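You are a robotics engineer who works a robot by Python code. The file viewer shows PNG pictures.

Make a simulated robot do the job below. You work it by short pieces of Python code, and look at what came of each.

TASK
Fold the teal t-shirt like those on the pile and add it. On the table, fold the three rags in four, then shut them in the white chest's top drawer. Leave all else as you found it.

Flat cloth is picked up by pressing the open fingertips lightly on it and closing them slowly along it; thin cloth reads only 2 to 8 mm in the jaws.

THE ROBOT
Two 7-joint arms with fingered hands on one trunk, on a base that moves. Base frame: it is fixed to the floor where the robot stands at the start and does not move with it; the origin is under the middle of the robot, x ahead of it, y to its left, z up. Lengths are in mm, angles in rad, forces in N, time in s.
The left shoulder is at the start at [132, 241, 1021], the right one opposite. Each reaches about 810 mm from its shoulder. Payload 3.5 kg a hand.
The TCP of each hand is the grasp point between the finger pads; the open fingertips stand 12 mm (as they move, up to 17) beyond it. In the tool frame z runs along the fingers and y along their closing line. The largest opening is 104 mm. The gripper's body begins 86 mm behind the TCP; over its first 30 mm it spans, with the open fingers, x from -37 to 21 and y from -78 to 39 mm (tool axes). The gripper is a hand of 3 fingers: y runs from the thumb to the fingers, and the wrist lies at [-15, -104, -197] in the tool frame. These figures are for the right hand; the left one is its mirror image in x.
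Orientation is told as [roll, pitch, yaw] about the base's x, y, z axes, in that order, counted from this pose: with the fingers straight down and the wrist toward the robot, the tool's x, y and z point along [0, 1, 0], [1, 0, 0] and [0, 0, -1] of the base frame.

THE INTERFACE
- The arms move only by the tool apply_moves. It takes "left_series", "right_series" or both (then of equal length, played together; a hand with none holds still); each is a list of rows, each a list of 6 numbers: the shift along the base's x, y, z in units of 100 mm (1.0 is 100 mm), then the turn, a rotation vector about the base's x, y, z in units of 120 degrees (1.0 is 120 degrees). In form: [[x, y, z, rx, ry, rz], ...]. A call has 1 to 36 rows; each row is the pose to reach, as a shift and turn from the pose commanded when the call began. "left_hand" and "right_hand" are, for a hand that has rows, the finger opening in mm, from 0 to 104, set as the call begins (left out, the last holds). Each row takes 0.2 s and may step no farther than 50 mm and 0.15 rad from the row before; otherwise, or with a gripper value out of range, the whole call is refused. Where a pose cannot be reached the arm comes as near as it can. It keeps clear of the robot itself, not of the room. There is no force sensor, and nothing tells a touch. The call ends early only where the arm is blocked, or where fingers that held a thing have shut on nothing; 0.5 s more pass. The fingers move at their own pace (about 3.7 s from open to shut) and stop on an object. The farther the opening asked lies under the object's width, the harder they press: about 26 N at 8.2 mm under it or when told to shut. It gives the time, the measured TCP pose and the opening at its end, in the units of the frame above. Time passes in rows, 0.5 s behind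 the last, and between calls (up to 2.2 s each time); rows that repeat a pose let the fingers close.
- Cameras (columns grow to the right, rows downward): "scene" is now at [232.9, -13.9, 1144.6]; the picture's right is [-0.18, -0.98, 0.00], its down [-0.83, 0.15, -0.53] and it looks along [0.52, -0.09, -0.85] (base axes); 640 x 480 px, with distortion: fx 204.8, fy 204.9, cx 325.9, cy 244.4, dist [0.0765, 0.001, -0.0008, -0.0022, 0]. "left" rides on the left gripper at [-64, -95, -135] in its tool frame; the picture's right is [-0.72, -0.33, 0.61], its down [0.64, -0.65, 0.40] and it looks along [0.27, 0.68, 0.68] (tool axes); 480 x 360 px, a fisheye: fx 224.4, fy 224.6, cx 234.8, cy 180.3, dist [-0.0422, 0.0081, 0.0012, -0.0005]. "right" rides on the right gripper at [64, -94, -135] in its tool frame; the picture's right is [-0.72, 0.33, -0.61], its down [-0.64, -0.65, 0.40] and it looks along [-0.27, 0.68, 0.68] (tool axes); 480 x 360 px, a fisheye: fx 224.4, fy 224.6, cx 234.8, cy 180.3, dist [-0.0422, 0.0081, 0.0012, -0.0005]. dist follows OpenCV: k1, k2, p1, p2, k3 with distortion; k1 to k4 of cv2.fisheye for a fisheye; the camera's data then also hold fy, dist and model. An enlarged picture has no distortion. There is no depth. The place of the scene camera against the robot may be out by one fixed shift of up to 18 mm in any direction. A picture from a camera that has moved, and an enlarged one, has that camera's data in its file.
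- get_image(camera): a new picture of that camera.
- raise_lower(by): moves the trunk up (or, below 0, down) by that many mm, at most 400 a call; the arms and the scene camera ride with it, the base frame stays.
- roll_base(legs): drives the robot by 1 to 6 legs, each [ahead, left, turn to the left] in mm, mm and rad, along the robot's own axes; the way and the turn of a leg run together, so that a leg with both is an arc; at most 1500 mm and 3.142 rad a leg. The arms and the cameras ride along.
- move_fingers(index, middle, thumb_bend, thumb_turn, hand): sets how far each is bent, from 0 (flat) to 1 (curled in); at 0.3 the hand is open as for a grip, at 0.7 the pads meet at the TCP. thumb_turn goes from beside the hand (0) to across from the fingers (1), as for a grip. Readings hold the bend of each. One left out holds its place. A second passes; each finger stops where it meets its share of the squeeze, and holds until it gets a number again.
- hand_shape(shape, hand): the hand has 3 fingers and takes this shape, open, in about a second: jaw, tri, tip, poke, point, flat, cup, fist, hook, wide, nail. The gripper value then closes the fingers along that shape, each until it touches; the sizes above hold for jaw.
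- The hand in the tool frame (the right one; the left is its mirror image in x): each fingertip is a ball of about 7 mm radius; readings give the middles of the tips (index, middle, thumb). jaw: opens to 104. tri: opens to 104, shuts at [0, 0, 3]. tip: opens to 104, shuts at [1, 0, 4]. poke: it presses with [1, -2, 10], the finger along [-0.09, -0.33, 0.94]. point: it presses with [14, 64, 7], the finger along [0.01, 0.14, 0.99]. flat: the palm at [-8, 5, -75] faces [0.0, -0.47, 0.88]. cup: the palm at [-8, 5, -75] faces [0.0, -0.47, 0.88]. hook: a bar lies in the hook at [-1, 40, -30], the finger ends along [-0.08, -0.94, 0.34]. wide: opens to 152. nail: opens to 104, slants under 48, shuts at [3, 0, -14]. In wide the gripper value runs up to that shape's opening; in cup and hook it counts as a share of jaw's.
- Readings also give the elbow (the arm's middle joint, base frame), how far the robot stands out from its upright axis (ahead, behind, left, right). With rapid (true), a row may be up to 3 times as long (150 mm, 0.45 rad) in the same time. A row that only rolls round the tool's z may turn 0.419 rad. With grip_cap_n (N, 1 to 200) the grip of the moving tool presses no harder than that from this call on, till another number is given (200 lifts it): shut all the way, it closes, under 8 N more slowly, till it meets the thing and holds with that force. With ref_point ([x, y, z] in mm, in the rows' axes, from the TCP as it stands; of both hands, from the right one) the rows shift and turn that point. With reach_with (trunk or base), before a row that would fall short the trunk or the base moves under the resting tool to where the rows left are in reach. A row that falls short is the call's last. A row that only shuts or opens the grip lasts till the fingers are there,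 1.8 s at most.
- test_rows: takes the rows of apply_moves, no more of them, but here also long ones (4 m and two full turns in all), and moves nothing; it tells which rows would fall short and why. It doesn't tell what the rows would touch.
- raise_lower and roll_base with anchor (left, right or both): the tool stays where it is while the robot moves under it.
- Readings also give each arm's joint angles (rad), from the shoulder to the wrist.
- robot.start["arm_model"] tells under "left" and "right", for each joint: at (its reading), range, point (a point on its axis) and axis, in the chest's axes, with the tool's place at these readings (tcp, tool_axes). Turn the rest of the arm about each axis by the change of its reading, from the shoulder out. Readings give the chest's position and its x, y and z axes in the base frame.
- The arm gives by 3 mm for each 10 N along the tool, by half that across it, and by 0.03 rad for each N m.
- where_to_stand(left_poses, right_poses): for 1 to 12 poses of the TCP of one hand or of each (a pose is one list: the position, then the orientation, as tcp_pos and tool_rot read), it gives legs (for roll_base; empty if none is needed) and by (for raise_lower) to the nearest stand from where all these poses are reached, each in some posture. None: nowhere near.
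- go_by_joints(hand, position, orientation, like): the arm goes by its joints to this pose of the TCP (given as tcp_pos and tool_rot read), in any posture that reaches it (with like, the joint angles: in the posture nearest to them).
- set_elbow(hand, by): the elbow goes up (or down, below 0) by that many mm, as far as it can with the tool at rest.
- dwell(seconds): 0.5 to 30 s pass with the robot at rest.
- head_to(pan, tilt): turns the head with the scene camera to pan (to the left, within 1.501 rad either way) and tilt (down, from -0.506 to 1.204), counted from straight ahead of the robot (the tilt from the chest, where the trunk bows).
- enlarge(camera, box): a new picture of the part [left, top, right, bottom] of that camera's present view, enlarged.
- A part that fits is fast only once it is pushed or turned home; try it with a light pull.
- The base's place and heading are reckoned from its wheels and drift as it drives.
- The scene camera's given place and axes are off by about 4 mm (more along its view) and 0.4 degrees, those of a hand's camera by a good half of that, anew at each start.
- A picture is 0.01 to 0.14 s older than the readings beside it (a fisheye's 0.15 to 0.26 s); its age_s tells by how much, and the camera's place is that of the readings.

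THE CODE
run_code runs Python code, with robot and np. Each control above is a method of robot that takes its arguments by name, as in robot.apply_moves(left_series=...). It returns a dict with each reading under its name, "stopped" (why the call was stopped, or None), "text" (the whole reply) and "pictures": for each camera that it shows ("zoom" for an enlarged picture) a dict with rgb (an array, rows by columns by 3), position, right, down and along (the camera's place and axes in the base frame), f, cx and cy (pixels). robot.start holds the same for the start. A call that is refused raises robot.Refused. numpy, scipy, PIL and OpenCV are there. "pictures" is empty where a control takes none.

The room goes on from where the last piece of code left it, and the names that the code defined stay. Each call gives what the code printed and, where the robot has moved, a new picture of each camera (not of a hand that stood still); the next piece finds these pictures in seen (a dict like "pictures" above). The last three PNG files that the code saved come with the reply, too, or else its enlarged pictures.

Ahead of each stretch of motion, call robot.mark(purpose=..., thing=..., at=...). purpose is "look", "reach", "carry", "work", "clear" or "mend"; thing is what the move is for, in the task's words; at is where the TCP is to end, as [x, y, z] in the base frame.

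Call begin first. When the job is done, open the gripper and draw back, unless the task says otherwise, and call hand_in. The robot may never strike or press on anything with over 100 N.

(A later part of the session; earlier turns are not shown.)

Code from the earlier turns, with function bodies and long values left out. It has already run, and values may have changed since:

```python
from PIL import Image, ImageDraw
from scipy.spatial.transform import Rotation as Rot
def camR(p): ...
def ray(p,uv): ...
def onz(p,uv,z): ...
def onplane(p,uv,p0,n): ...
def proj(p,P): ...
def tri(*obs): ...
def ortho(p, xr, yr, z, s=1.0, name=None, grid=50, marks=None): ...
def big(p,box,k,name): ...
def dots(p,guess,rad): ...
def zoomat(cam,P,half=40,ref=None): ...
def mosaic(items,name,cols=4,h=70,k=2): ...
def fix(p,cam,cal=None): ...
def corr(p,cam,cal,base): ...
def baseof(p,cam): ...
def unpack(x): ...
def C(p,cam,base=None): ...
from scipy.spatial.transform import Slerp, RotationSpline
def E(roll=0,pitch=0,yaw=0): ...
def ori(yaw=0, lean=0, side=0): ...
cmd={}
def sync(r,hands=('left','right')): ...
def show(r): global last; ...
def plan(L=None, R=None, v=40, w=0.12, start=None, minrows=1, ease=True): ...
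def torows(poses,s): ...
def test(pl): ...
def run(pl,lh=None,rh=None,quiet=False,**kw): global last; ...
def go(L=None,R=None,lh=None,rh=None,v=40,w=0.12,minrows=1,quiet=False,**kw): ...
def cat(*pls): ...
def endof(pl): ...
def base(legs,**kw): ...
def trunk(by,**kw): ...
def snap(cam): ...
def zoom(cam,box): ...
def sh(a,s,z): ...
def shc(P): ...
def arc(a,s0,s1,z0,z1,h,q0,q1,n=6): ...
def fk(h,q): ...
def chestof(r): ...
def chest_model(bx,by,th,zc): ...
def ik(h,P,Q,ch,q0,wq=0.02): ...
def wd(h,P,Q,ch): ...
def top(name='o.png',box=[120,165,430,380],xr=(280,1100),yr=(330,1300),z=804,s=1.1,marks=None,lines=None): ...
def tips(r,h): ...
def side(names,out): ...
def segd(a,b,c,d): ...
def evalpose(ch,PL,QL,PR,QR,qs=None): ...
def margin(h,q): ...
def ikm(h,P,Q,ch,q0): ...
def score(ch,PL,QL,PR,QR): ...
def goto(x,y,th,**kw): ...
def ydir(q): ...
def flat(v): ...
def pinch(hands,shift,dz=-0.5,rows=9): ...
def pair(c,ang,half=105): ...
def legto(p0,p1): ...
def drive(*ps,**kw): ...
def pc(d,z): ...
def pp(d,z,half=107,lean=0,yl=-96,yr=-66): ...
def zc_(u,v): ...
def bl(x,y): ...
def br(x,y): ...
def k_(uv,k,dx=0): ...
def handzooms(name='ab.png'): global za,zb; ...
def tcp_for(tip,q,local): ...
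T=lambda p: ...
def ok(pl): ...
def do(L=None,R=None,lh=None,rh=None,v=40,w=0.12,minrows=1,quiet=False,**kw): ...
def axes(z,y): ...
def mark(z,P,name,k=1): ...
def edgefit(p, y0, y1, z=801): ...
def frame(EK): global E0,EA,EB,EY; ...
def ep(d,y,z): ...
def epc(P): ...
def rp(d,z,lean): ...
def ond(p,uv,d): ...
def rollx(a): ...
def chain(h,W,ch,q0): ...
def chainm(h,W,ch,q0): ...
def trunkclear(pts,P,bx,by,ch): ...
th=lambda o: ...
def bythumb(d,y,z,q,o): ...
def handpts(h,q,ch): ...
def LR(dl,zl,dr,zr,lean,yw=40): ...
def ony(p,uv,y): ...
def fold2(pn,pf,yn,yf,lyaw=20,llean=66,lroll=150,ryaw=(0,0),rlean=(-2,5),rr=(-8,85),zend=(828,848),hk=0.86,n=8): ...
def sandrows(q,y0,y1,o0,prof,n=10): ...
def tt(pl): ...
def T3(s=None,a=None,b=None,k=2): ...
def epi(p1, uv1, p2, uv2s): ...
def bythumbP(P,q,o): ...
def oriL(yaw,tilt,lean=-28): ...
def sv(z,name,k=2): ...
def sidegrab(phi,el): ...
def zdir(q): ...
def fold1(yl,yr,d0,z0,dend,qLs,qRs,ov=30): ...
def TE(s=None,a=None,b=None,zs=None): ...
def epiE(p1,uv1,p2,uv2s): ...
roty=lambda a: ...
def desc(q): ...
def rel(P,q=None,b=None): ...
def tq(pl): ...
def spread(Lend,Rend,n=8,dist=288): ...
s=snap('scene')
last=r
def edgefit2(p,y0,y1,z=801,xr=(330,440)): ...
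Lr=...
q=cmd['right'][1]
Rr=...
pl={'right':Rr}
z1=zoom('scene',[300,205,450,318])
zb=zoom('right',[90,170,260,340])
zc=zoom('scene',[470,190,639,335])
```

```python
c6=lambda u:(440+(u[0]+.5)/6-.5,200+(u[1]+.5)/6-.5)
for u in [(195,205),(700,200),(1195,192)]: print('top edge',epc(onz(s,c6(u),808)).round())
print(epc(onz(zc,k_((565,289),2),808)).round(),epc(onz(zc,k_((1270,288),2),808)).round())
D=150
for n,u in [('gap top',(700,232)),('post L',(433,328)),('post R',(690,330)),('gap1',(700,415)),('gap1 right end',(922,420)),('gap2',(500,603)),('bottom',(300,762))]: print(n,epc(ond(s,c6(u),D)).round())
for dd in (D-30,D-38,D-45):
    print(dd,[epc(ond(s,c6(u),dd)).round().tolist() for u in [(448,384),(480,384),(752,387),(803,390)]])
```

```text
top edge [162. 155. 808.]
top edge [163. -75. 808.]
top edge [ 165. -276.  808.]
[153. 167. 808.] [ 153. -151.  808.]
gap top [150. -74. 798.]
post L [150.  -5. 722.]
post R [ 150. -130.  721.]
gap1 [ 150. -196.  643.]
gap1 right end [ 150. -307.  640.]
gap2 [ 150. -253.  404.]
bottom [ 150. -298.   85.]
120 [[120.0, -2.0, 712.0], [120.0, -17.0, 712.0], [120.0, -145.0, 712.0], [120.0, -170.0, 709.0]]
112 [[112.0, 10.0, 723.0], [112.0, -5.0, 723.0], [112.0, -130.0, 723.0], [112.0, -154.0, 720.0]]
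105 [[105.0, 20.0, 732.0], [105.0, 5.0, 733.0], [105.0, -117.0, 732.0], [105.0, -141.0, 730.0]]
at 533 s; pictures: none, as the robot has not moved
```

```python
def palmup(yaw,pitch):  # pitch: tool z below the horizontal; thumb on top
    a,p=np.radians(yaw),np.radians(pitch); z=[np.cos(a)*np.cos(p),np.sin(a)*np.cos(p),-np.sin(p)]
    return axes(z,[-np.cos(a)*np.sin(p),-np.sin(a)*np.sin(p),-np.cos(p)])
ch=chestof(last)
for ry in (-245,-180):
  for name,Q in [('up0',palmup(0,0)),('up15',palmup(0,15)),('up30',palmup(0,30)),('up15y10',palmup(10,15)),('dn40',ori(0,40)),('dn30',ori(0,30))]:
    mid=rel((520,-260,900),Slerp([0,1],Rot.concatenate([Rot.from_euler('z',-last['robot x, y, heading'][2])*cmd['right'][1],Q]))(0.6))
    R=[mid,rel((500,ry,740),Q),rel((595,ry,710),Q),rel((275,ry,710),Q)]
    pl=plan(R=R); o=chainm('right',pl['right'][::3]+[pl['right'][-1]],ch,last['right_joint angles'])
    print(ry,name,tq(pl),round(min(x[1] for x in o),2),o[-1][0].round(1),o[-5][0].round(1))
```

```text
-245 up0 True 0.27 [ 0.4  1.  -1.9  2.2 -0.9 -1.5 -1.2] [ 1.   0.8 -1.6  1.7 -0.3 -0.9 -1.4]
-245 up15 True 0.16 [ 0.5  1.1 -1.8  2.4 -0.6 -1.4 -1.3] [ 1.1  0.8 -1.7  1.8  0.2 -1.  -1.6]
-245 up30 True 0.05 [ 0.7  1.1 -1.8  2.5 -0.1 -1.4 -1.4] [ 1.3  0.7 -1.7  1.6  0.8 -1.  -2. ]
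-245 up15y10 True 0.16 [ 0.6  1.2 -1.9  2.4 -0.6 -1.2 -1.4] [ 1.2  0.9 -1.8  1.7  0.3 -0.7 -1.7]
-245 dn40 False -0.44 [-0.8  0.3  0.   2.1 -2.9 -0.3 -3. ] [ 0.1  0.3 -0.1  1.6 -2.9  0.1 -3. ]
-245 dn30 False -0.39 [-0.9  0.3  0.1  2.2 -2.9  0.  -3. ] [ 0.1  0.3 -0.1  1.7 -2.9  0.4 -3. ]
-180 up0 False 0.27 [ 0.3  0.8 -1.7  2.1 -0.9 -1.5 -1.3] [ 0.9  0.6 -1.6  1.7 -0.2 -1.1 -1.4]
-180 up15 False 0.19 [ 0.3  0.8 -1.5  2.3 -0.6 -1.5 -1.5] [ 1.1  0.7 -1.6  1.7  0.2 -1.1 -1.6]
-180 up30 False 0.09 [ 0.6  0.8 -1.7  2.4 -0.1 -1.6 -1.5] [ 1.3  0.6 -1.7  1.6  0.7 -1.1 -1.9]
-180 up15y10 False 0.17 [ 0.6  0.9 -2.   2.3 -0.5 -1.5 -1.4] [ 1.2  0.7 -1.8  1.7  0.3 -0.9 -1.7]
-180 dn40 False -0.7 [-0.8  0.3 -0.1  2.1 -2.9 -0.3 -3. ] [ 0.1  0.3 -0.2  1.6 -2.9  0.2 -3. ]
-180 dn30 False -0.64 [-0.8  0.3 -0.   2.2 -2.9  0.  -3. ] [ 0.2  0.3 -0.2  1.7 -2.9  0.5 -3. ]
at 533 s; pictures: scene
```

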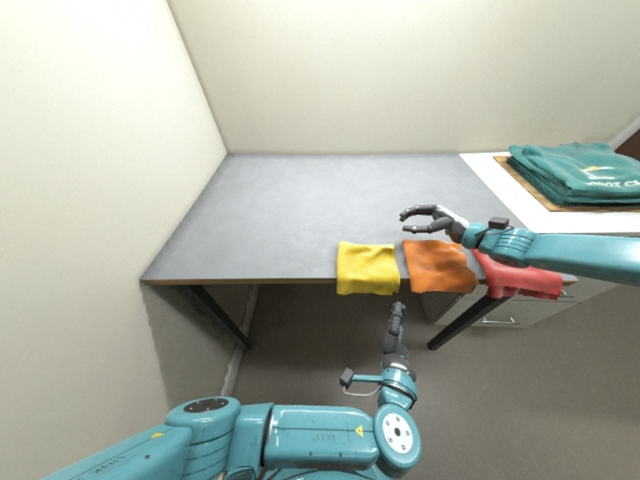

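```python
qUp=palmup(EY,15)
L=[(ep(-66,613,852),rollx(164)*ori(EY+22,71)),(ep(-15,650,915),rollx(140)*ori(EY+22,68)),(ep(20,760,940),rollx(75)*ori(EY+20,64)),(ep(0,880,915),ori(EY+15,65))]
SR=Slerp([0,1],Rot.concatenate([cmd['right'][1],qUp]))
R=[(ep(120,552,900),SR(0.08)),(ep(100,545,915),SR(0.3)),(ep(60,535,920),SR(0.65)),(ep(20,530,915),qUp)]
pl=plan(L,R,v=45,w=0.14); good=tt(pl)
o=chainm('left',pl['left'][::3]+[pl['left'][-1]],chestof(last),last['left_joint angles']); print([int(x[2][3][1]) for x in o])
if good:
    robot.mark(purpose='reach',thing="white chest's top drawer",at=[float(x) for x in ep(20,-75,915)])
    r=run(pl,lh=60,rh=40)
```

```text
23 every row is in reach left 
[982, 1004, 1020, 1032, 1040, 1052, 1070, 1093, 1104]
t 537.8 stopped None base [-127.0, 807.1, -0.076] chest [-60.3, 802.8, 1140.5] out [530.0, 240.0, 370.0, 550.0]
  left: [363.5, 877.7, 915.5] rot [  0.1 -65.1  10.6] open 57.9 err [-0.4  0.1  0.5] elbow [36.0, 1104.0, 846.0] q [0.32, 0.3, -1.03, 2.08, -1.44, -1.34, 1.3]
  right: [357.8, 527.2, 915.5] rot [  0.7  75.2 176.3] open 39.7 err [-0.1  0.2  0.5] elbow [86.0, 299.0, 1094.0] q [1.51, 1.07, -1.59, 2.4, 0.65, -1.38, -1.7]
at 538 s; pictures: scene, right, left
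```

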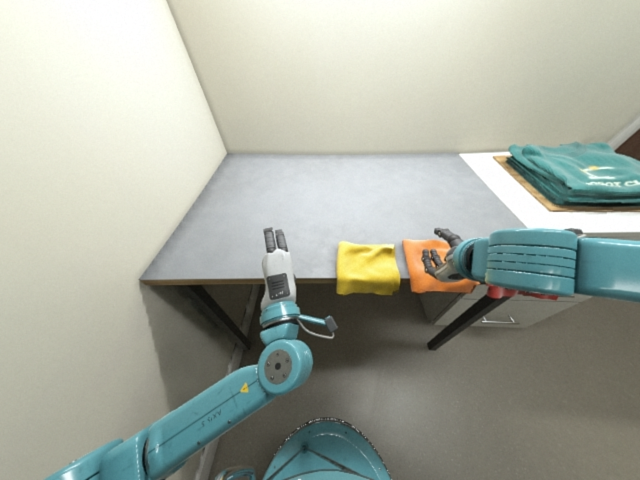

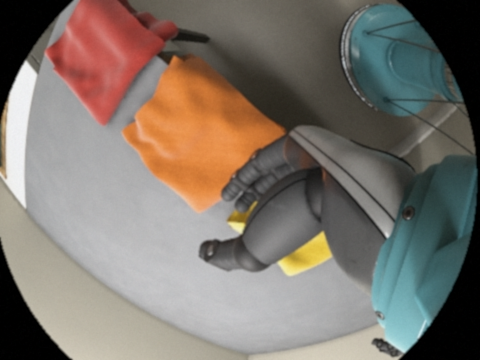

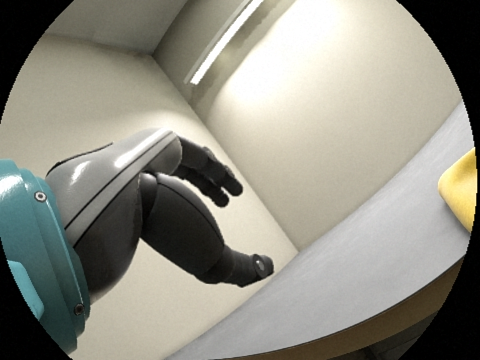

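```python
tg=ep(-485,172,0); print(tg)
r=drive((tg[0],tg[1],np.radians(EY))); last=r
zc=zoom('scene',[300,170,560,365]); sv(zc,'zc.png')
```

```text
[-172.3  207.6    0. ]
t 541.1 stopped None base [-172.6, 219.8, -0.087] chest [-107.2, 212.8, 1140.5] out [530.0, 240.0, 370.0, 550.0]
  left: [317.3, 283.8, 915.6] rot [  0.4 -65.1   9.9] open 57.9 err [0. 0. 0.] elbow [-8.0, 512.0, 846.0] q [0.32, 0.3, -1.03, 2.08, -1.44, -1.34, 1.3]
  right: [308.5, -66.5, 915.3] rot [  0.7  75.3 175.9] open 39.7 err [0. 0. 0.] elbow [35.0, -292.0, 1094.0] q [1.51, 1.07, -1.59, 2.4, 0.65, -1.38, -1.71]
at 541 s; pictures: scene, right, left, zc.png
```

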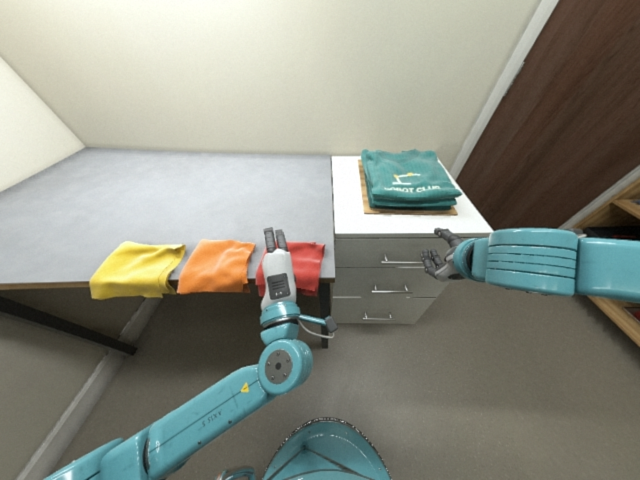

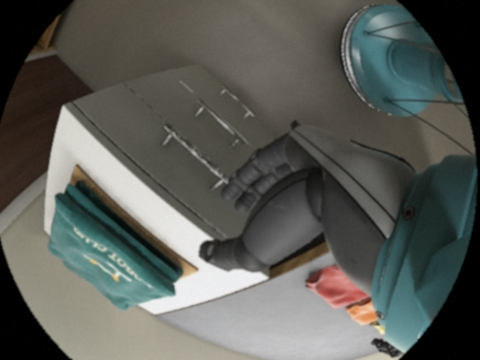

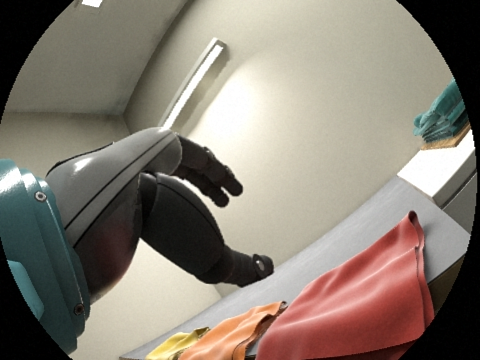

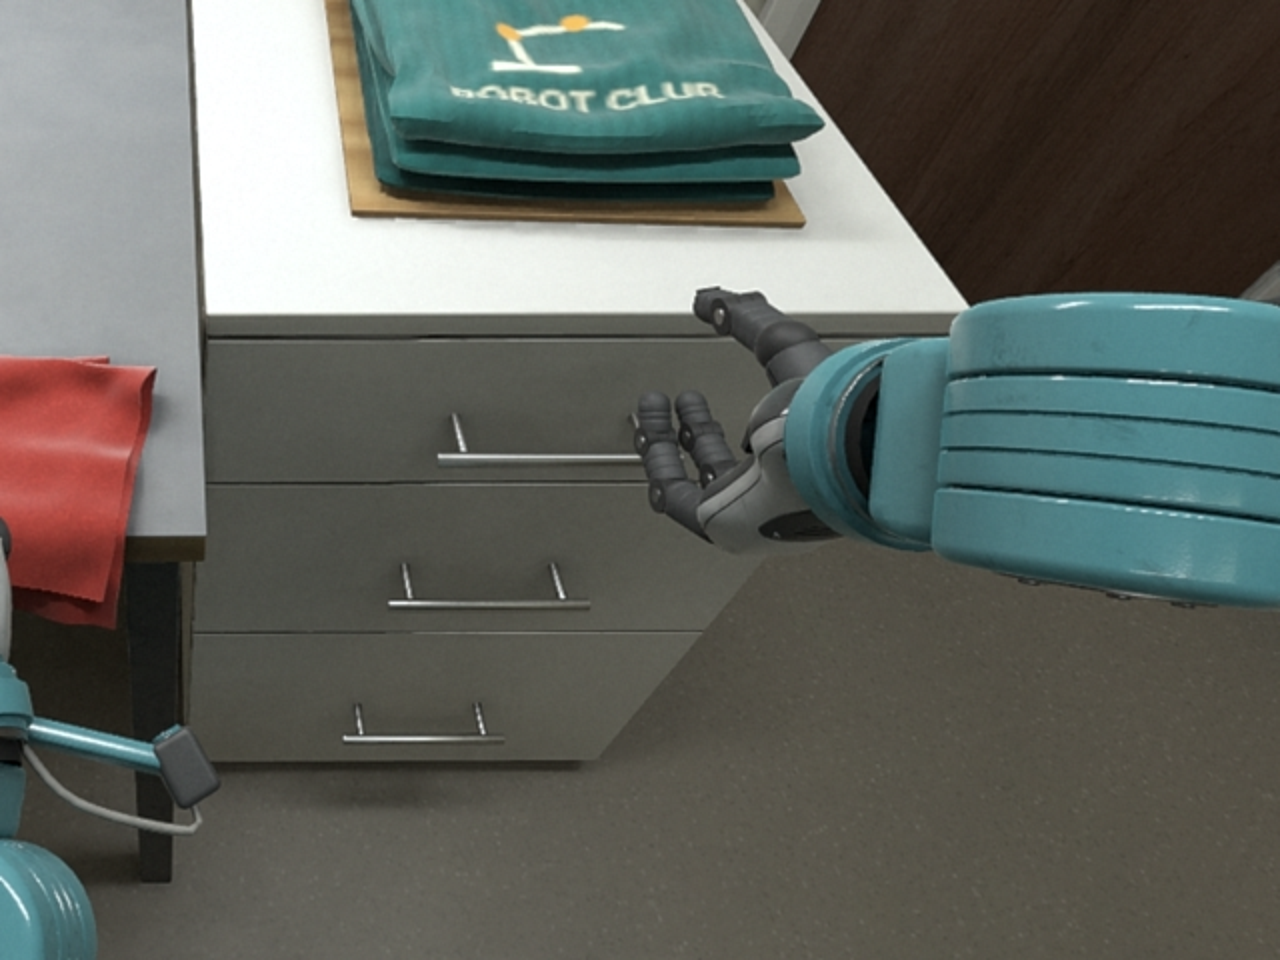

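```python
ze=zoom('scene',[0,235,340,330]); 
o=np.r_[edgefit2(ze,780,950,xr=(320,400)),edgefit2(ze,170,192,xr=(280,350))]; print(o[[0,10,20,-4,-3,-2,-1]])
m=np.ones(len(o),bool); k=np.polyfit(o[:,0],o[:,1],1); print(k[0],k[1],np.abs(o[:,1]-np.polyval(k,o[:,0])).max())
z2=zoom('scene',[325,215,475,327]); sv(z2,'z2.png')
zb=zoom('right',[145,105,245,205]); sv(zb,'zb.png')
zw=zoom('right',[40,60,300,320]); sv(zw,'zw.png')
```

```text
[[947.5 391. ]
 [897.5 368. ]
 [847.5 364. ]
 [189.5 310. ]
 [184.5 310. ]
 [179.5 309.5]
 [174.5 309. ]]
0.08513318394531594 293.07764374846704 17.258664463346122
at 541 s; pictures: z2.png, zb.png, zw.png
```

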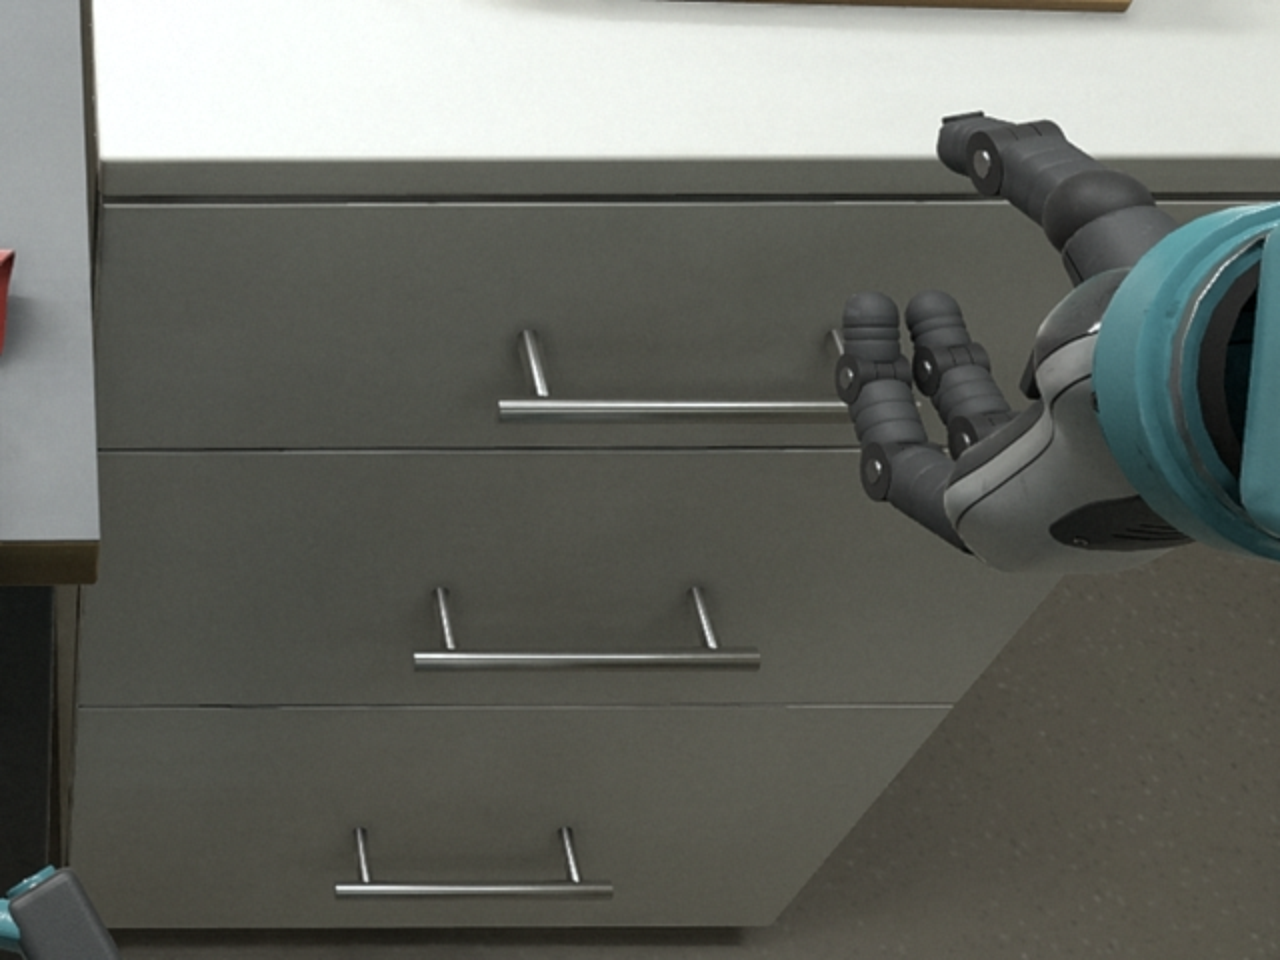

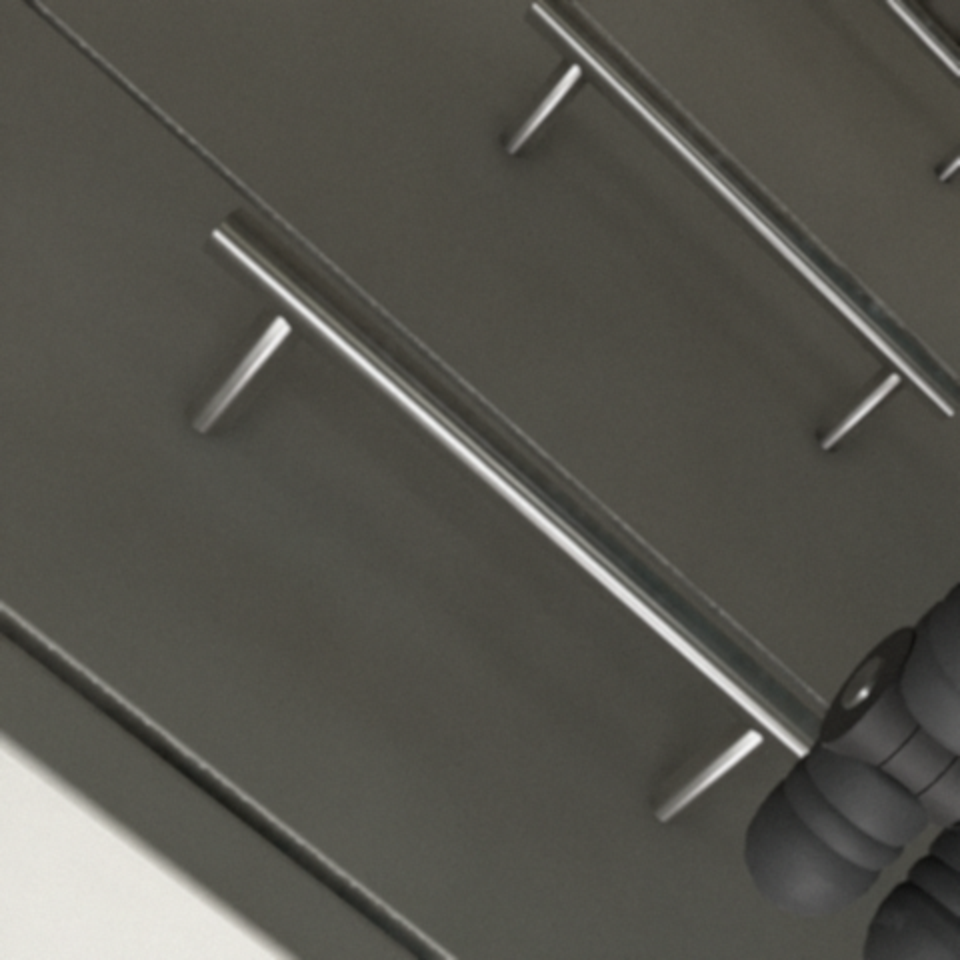

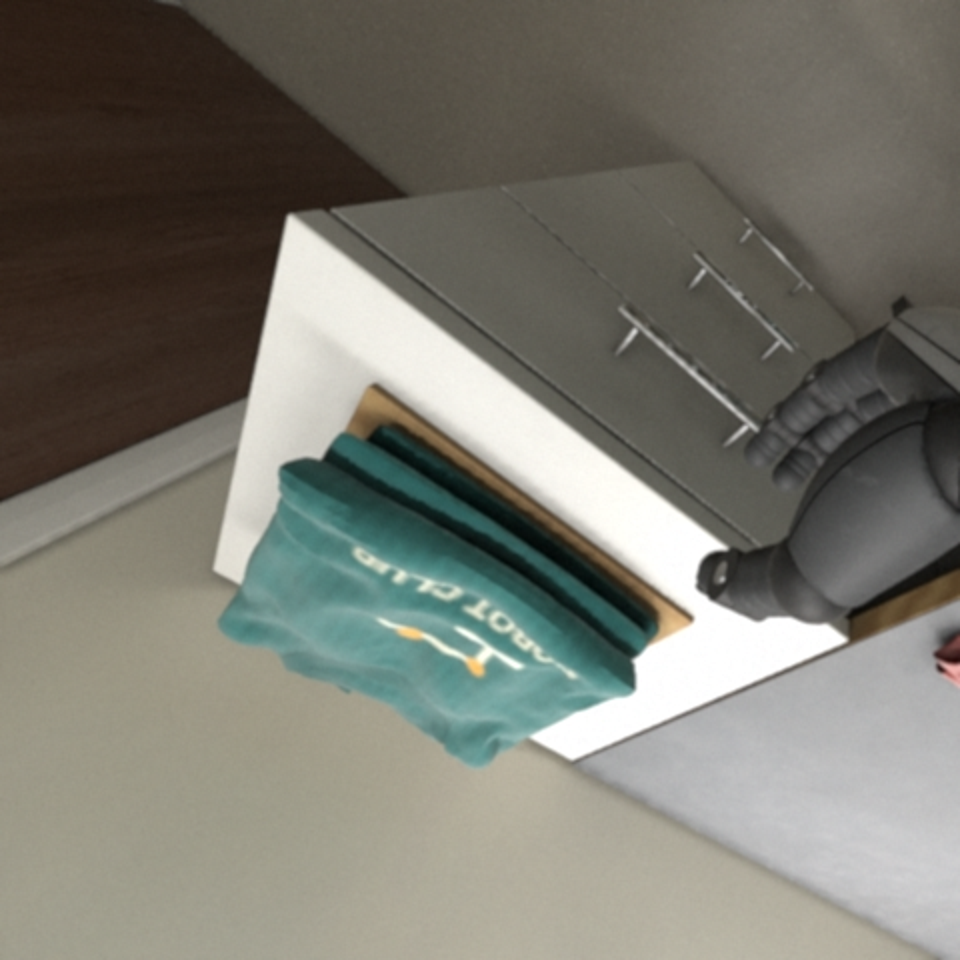

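```python
oo=o[(o[:,0]<900)]; k=np.polyfit(oo[:,0],oo[:,1],1); print(k[0],k[1],np.abs(oo[:,1]-np.polyval(k,oo[:,0])).max()); EK=k; frame(EK); print(EY,epc(np.r_[last['robot x, y, heading'][:2],0]))
z1=z2
print('post L base'); TE(s=(527,333),b=(661,816)); print('post R base'); TE(s=(831,332),b=(200,428))
print('post L at bar'); TE(s=(543,396),b=(757,736))
print('bar'); epiE(z2,(499,410),zb,[(225,222),(815,738),(860,777)]); epiE(z2,(700,408),zb,[(225,222),(815,738),(860,777)])
epiE(zb,(225,222),z2,[(800,408),(960,408)])
print('2nd post'); TE(s=(440,590),b=(824,446)); TE(s=(696,590),b=(510,151))
for u in [(105,160),(900,158)]: print('top edge',epc(onz(z2,k_(u,2),808)).round())
print(epc(onz(zw,k_((288,215),2),808)).round(),epc(onz(zw,k_((845,638),2),808)).round(),epc(onz(zw,k_((572,760),2),808)).round())
```

```text
0.08170606160565988 294.71328808842236 0.46534191090779586
-4.6710365035572545 [-483.7  181.     0. ]
post L base
[172.4 -30.1 685.6] [0.5 0.5]
post R base
[ 177.7 -162.1  678.8] [0.7 0.7]
post L at bar
[138.2 -29.9 686.8] [0.7 0.7]
bar
(499, 410) [126.1  -8.8 692.4] [1.6 1.6]
(700, 408) [104.3 -74.  725.7] [0. 0.]
(225, 222) [ 109.3 -177.3  718.2] [0. 0.]
2nd post
[172.1 -30.3 476.3] [0.8 0.8]
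[ 172.9 -161.6  474.4] [0.8 0.8]
top edge [156. 152. 808.]
top edge [ 156. -136.  808.]
[ 156. -333.  808.] [155. 132. 808.] [654. 135. 808.]
at 541 s; pictures: none, as the robot has not moved
```

```python
qUp=palmup(EY,12); Hd=np.array([132,-96,686.])
zU=zdir(qUp)
robot.mark(purpose='reach',thing="white chest's top drawer",at=[float(x) for x in ep(*Hd)+8*zU])
r=do(R=[(ep(40,-94,740),qUp),(ep(*Hd)-42*zU,qUp)],v=[42,22],rh=40)
z2=zoom('scene',[345,225,465,315]); sv(z2,'z2.png')
zb=zoom('right',[130,130,290,290]); sv(zb,'zb.png')
```

```text
t 543.3 stopped None base [-172.5, 220.0, -0.087] chest [-107.1, 213.2, 1140.3] out [600.0, 240.0, 370.0, 510.0]
  left: [317.3, 284.2, 915.7] rot [  0.4 -65.1   9.9] open 57.9 err [0.  0.4 0.1] elbow [-8.0, 513.0, 846.0] q [0.32, 0.3, -1.03, 2.09, -1.44, -1.34, 1.3]
  right: [377.8, -102.6, 694.9] rot [  0.   78.  175.1] open 39.7 err [0.3 0.5 0.2] elbow [56.0, -243.0, 1000.0] q [1.13, 0.82, -1.75, 1.64, 0.14, -0.81, -1.54]
at 543 s; pictures: scene, right, z2.png, zb.png
```

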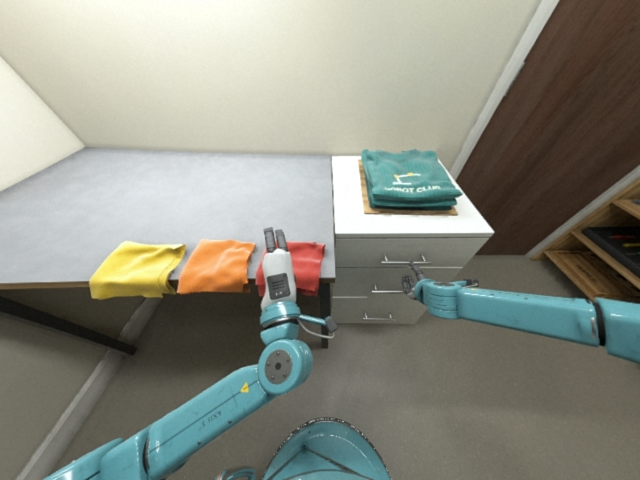

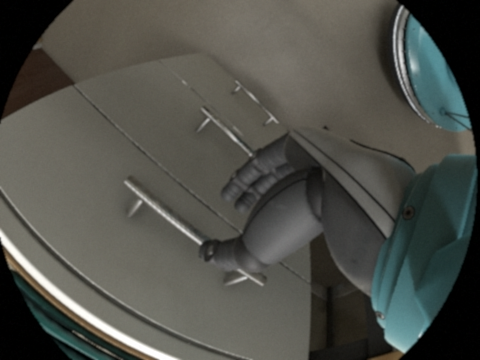

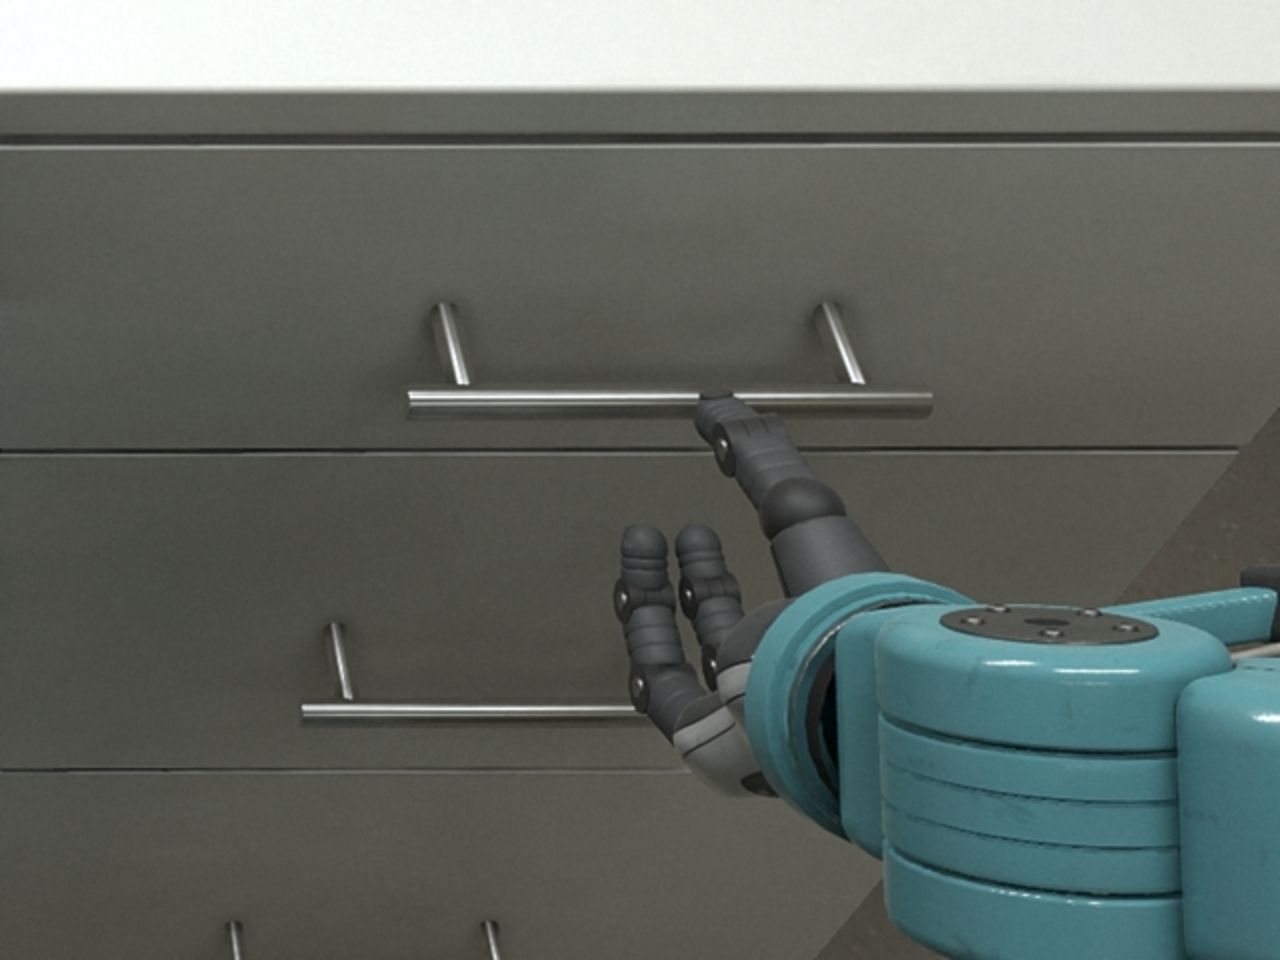

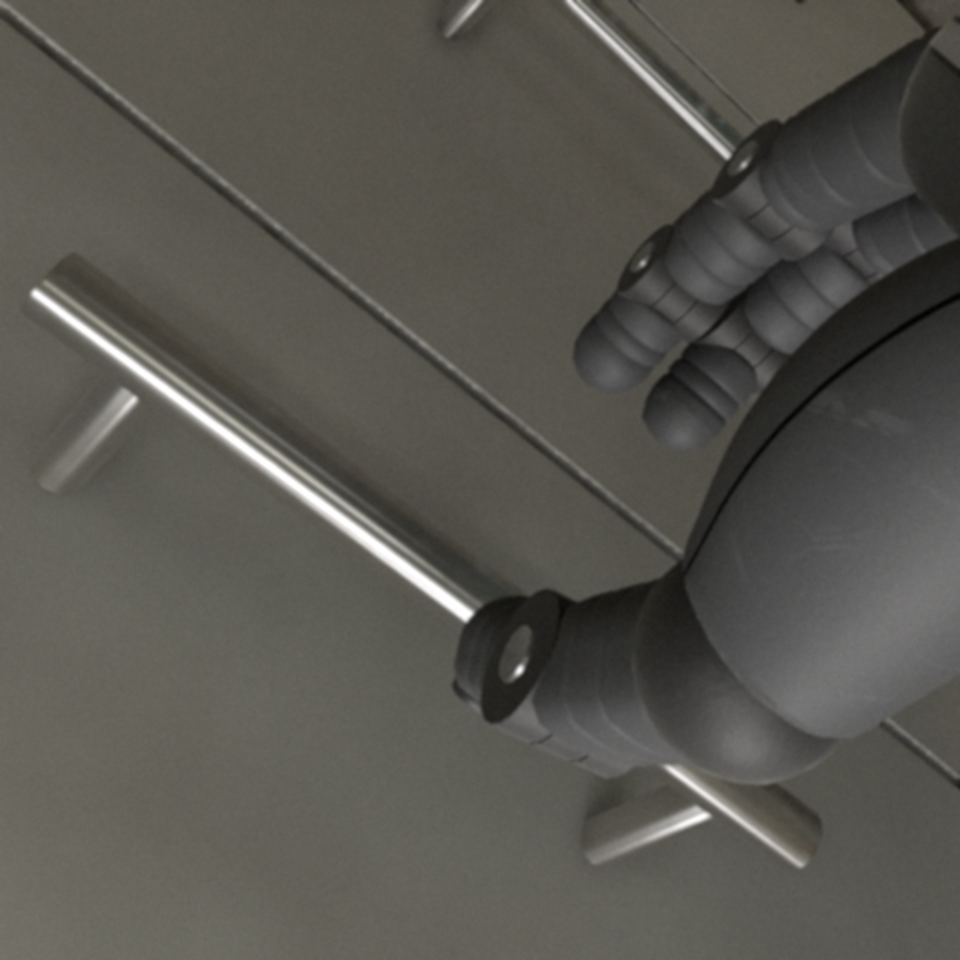

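```python
z1=z2
A1=TE(s=(408,402),b=(812,845)); A2=TE(s=(933,402),b=(50,282))
TE(s=(443,308),b=(590,840)); TE(s=(826,307),b=(46,475))
Hd=(A1+A2)/2; print(Hd, np.degrees(np.arctan2(A1[0]-A2[0],A1[1]-A2[1])))
Pg=ep(*Hd)+9*zU
pl=plan(R=[(Pg,qUp),(Pg-340*EA,qUp)],v=25); tt(pl)
pl=plan(R=[(Pg,qUp),(Pg-380*EA,qUp)],v=25); tt(pl)
```

```text
[127.3  -8.7 693.3] [0.2 0.2]
[ 125.9 -177.5  694.6] [0.4 0.4]
[169.8 -29.3 690.2] [1.2 1.2]
[ 169.3 -158.6  691.6] [2.1 2.1]
[126.6 -93.1 694. ] 0.46959840058360586
21 every row is in reach right 
23 every row is in reach right
at 543 s; pictures: scene
```

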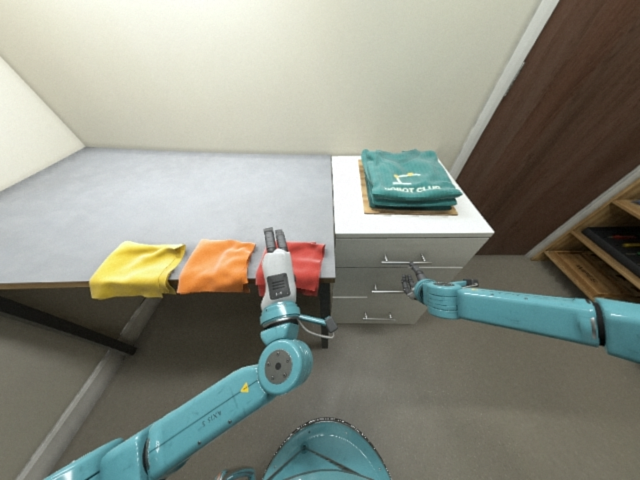

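```python
Hd=np.array([128,-93,692.]); Pg=ep(*Hd)+9*zU
pl=plan(R=[(Pg,qUp)],v=14); r=run(pl,quiet=True)
r=run({'right':[(Pg,qUp)]*6},rh=0)
print(r['right_fingertips'])
zb=zoom('right',[150,150,290,290]); sv(zb,'zb.png')
```

```text
t 547.2 stopped None base [-172.5, 220.0, -0.087] chest [-107.0, 213.3, 1140.3] out [640.0, 240.0, 370.0, 490.0]
  left: [317.4, 284.3, 915.5] rot [  0.4 -65.1   9.9] open 57.9 err [ 0.1  0.5 -0.1] elbow [-8.0, 513.0, 846.0] q [0.32, 0.3, -1.03, 2.08, -1.44, -1.34, 1.3]
  right: [425.3, -103.2, 691.9] rot [ -0.6  78.  174.5] open 0.0 err [1.8 0.6 1.8] elbow [81.0, -220.0, 998.0] q [1.18, 0.71, -1.75, 1.44, 0.25, -0.71, -1.62]
[[6.0, 3.0, 3.8], [-9.3, -1.0, 1.3], [0.6, -5.2, 1.9]]
at 547 s; pictures: scene, right, zb.png
```

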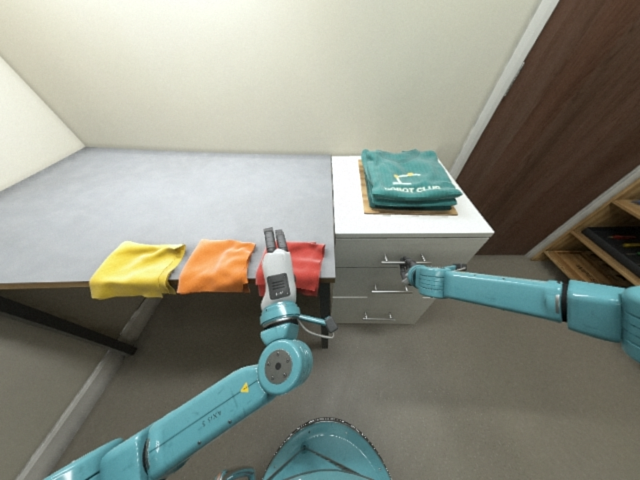

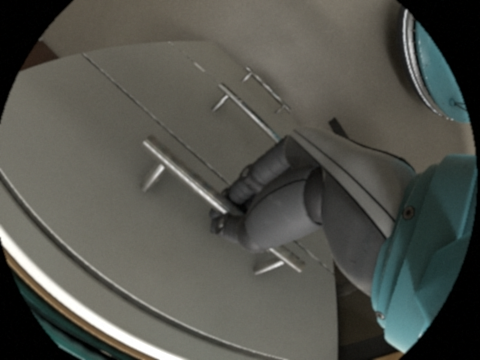

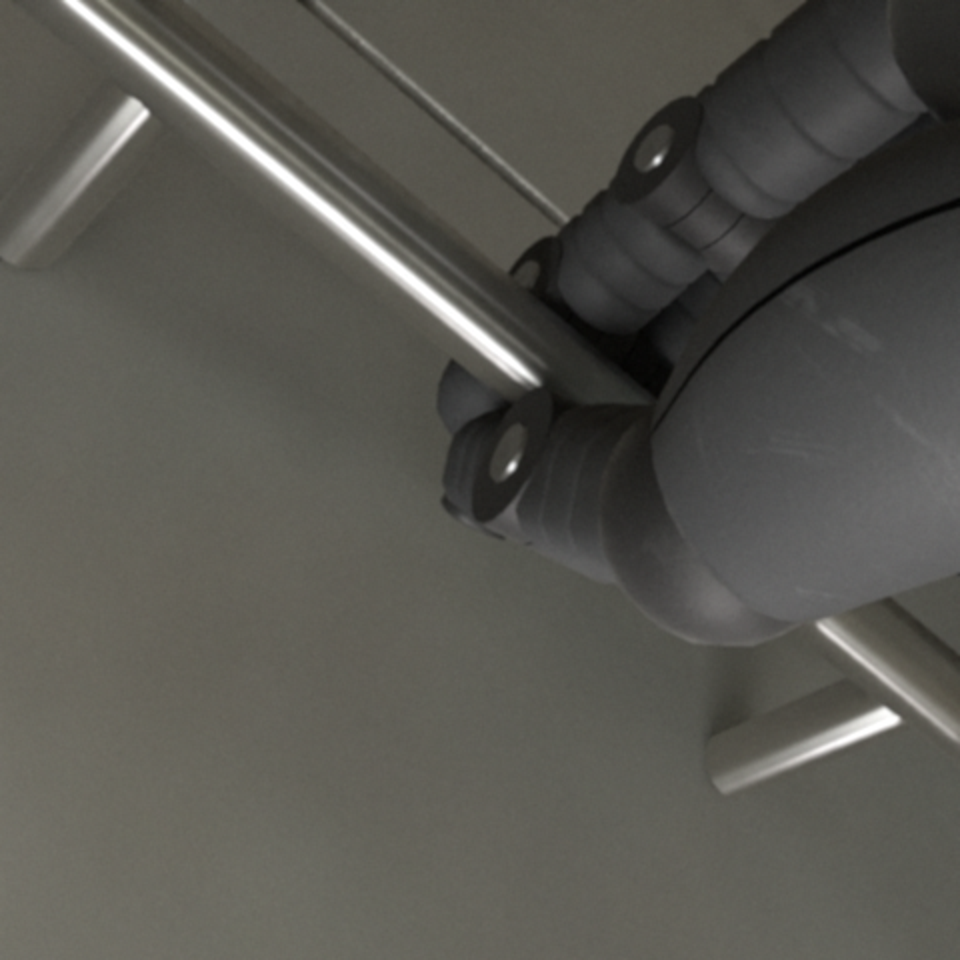

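```python
P0=Pg+[0,0,1]
rows=[3,8,15,26,42,63,88,114,140,165,188,207,221,230]
robot.mark(purpose='work',thing="white chest's top drawer",at=[float(x) for x in P0-300*EA])
r=run({'right':[(P0-x*EA,qUp) for x in rows]})
print(r['right_fingertips'])
z2=zoom('scene',[315,205,535,370]); sv(z2,'z2.png')
```

```text
t 550.4 stopped None base [-172.5, 220.1, -0.087] chest [-107.0, 213.2, 1140.1] out [520.0, 240.0, 370.0, 550.0]
  left: [317.4, 284.3, 915.6] rot [  0.4 -65.2   9.9] open 57.9 err [0.1 0.5 0. ] elbow [-8.0, 513.0, 846.0] q [0.32, 0.3, -1.03, 2.09, -1.44, -1.34, 1.3]
  right: [196.5, -85.1, 692.0] rot [ -0.2  78.  174.8] open 0.0 err [2.2 0.  0.9] elbow [-29.0, -281.0, 990.0] q [0.83, 1.04, -1.82, 2.13, -0.32, -1.14, -1.3]
[[6.2, 2.6, 2.9], [-12.3, -2.0, 1.1], [-0.5, -5.6, 2.4]]
at 550 s; pictures: scene, right, z2.png
```

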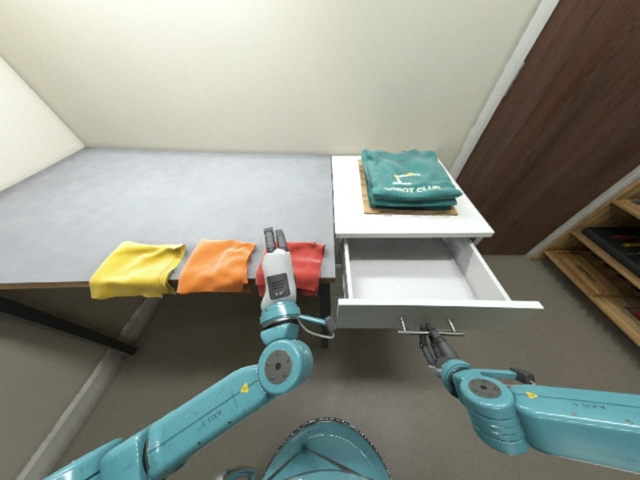

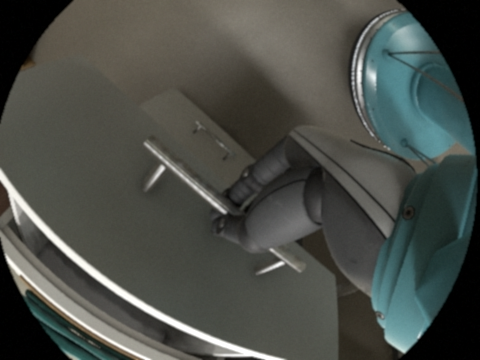

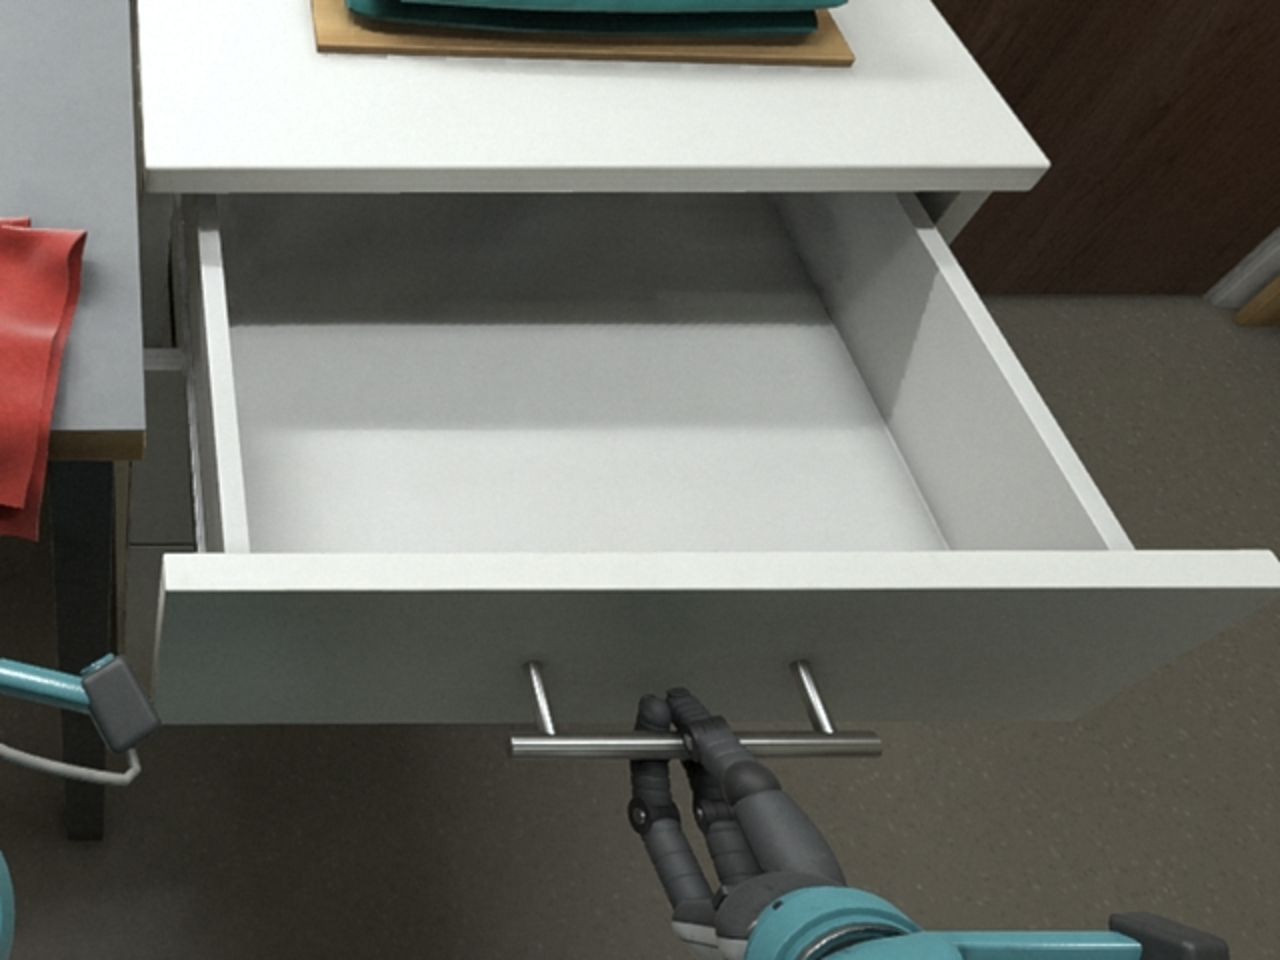

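```python
rows=[238,250,262,274,285,294,300]
r=run({'right':[(P0-x*EA,qUp) for x in rows]})
print(r['right_fingertips'])
z2=zoom('scene',[315,205,555,385]); sv(z2,'z2.png')
zw=zoom('right',[0,150,240,359]); sv(zw,'zw.png')
```

```text
t 552.1 stopped None base [-172.5, 220.0, -0.087] chest [-106.8, 213.2, 1140.1] out [520.0, 240.0, 370.0, 560.0]
  left: [317.5, 284.3, 915.5] rot [  0.4 -65.1   9.9] open 57.9 err [ 0.2  0.5 -0.1] elbow [-8.0, 513.0, 846.0] q [0.32, 0.3, -1.03, 2.09, -1.44, -1.34, 1.3]
  right: [126.4, -79.2, 692.0] rot [ -0.5  78.1 174.4] open 0.0 err [1.9 0.2 0.9] elbow [-59.0, -286.0, 984.0] q [0.67, 1.08, -1.88, 2.22, -0.53, -1.26, -1.22]
[[6.2, 2.6, 2.9], [-11.6, -1.7, 0.9], [-0.5, -5.6, 2.4]]
at 552 s; pictures: scene, right, z2.png, zw.png
```

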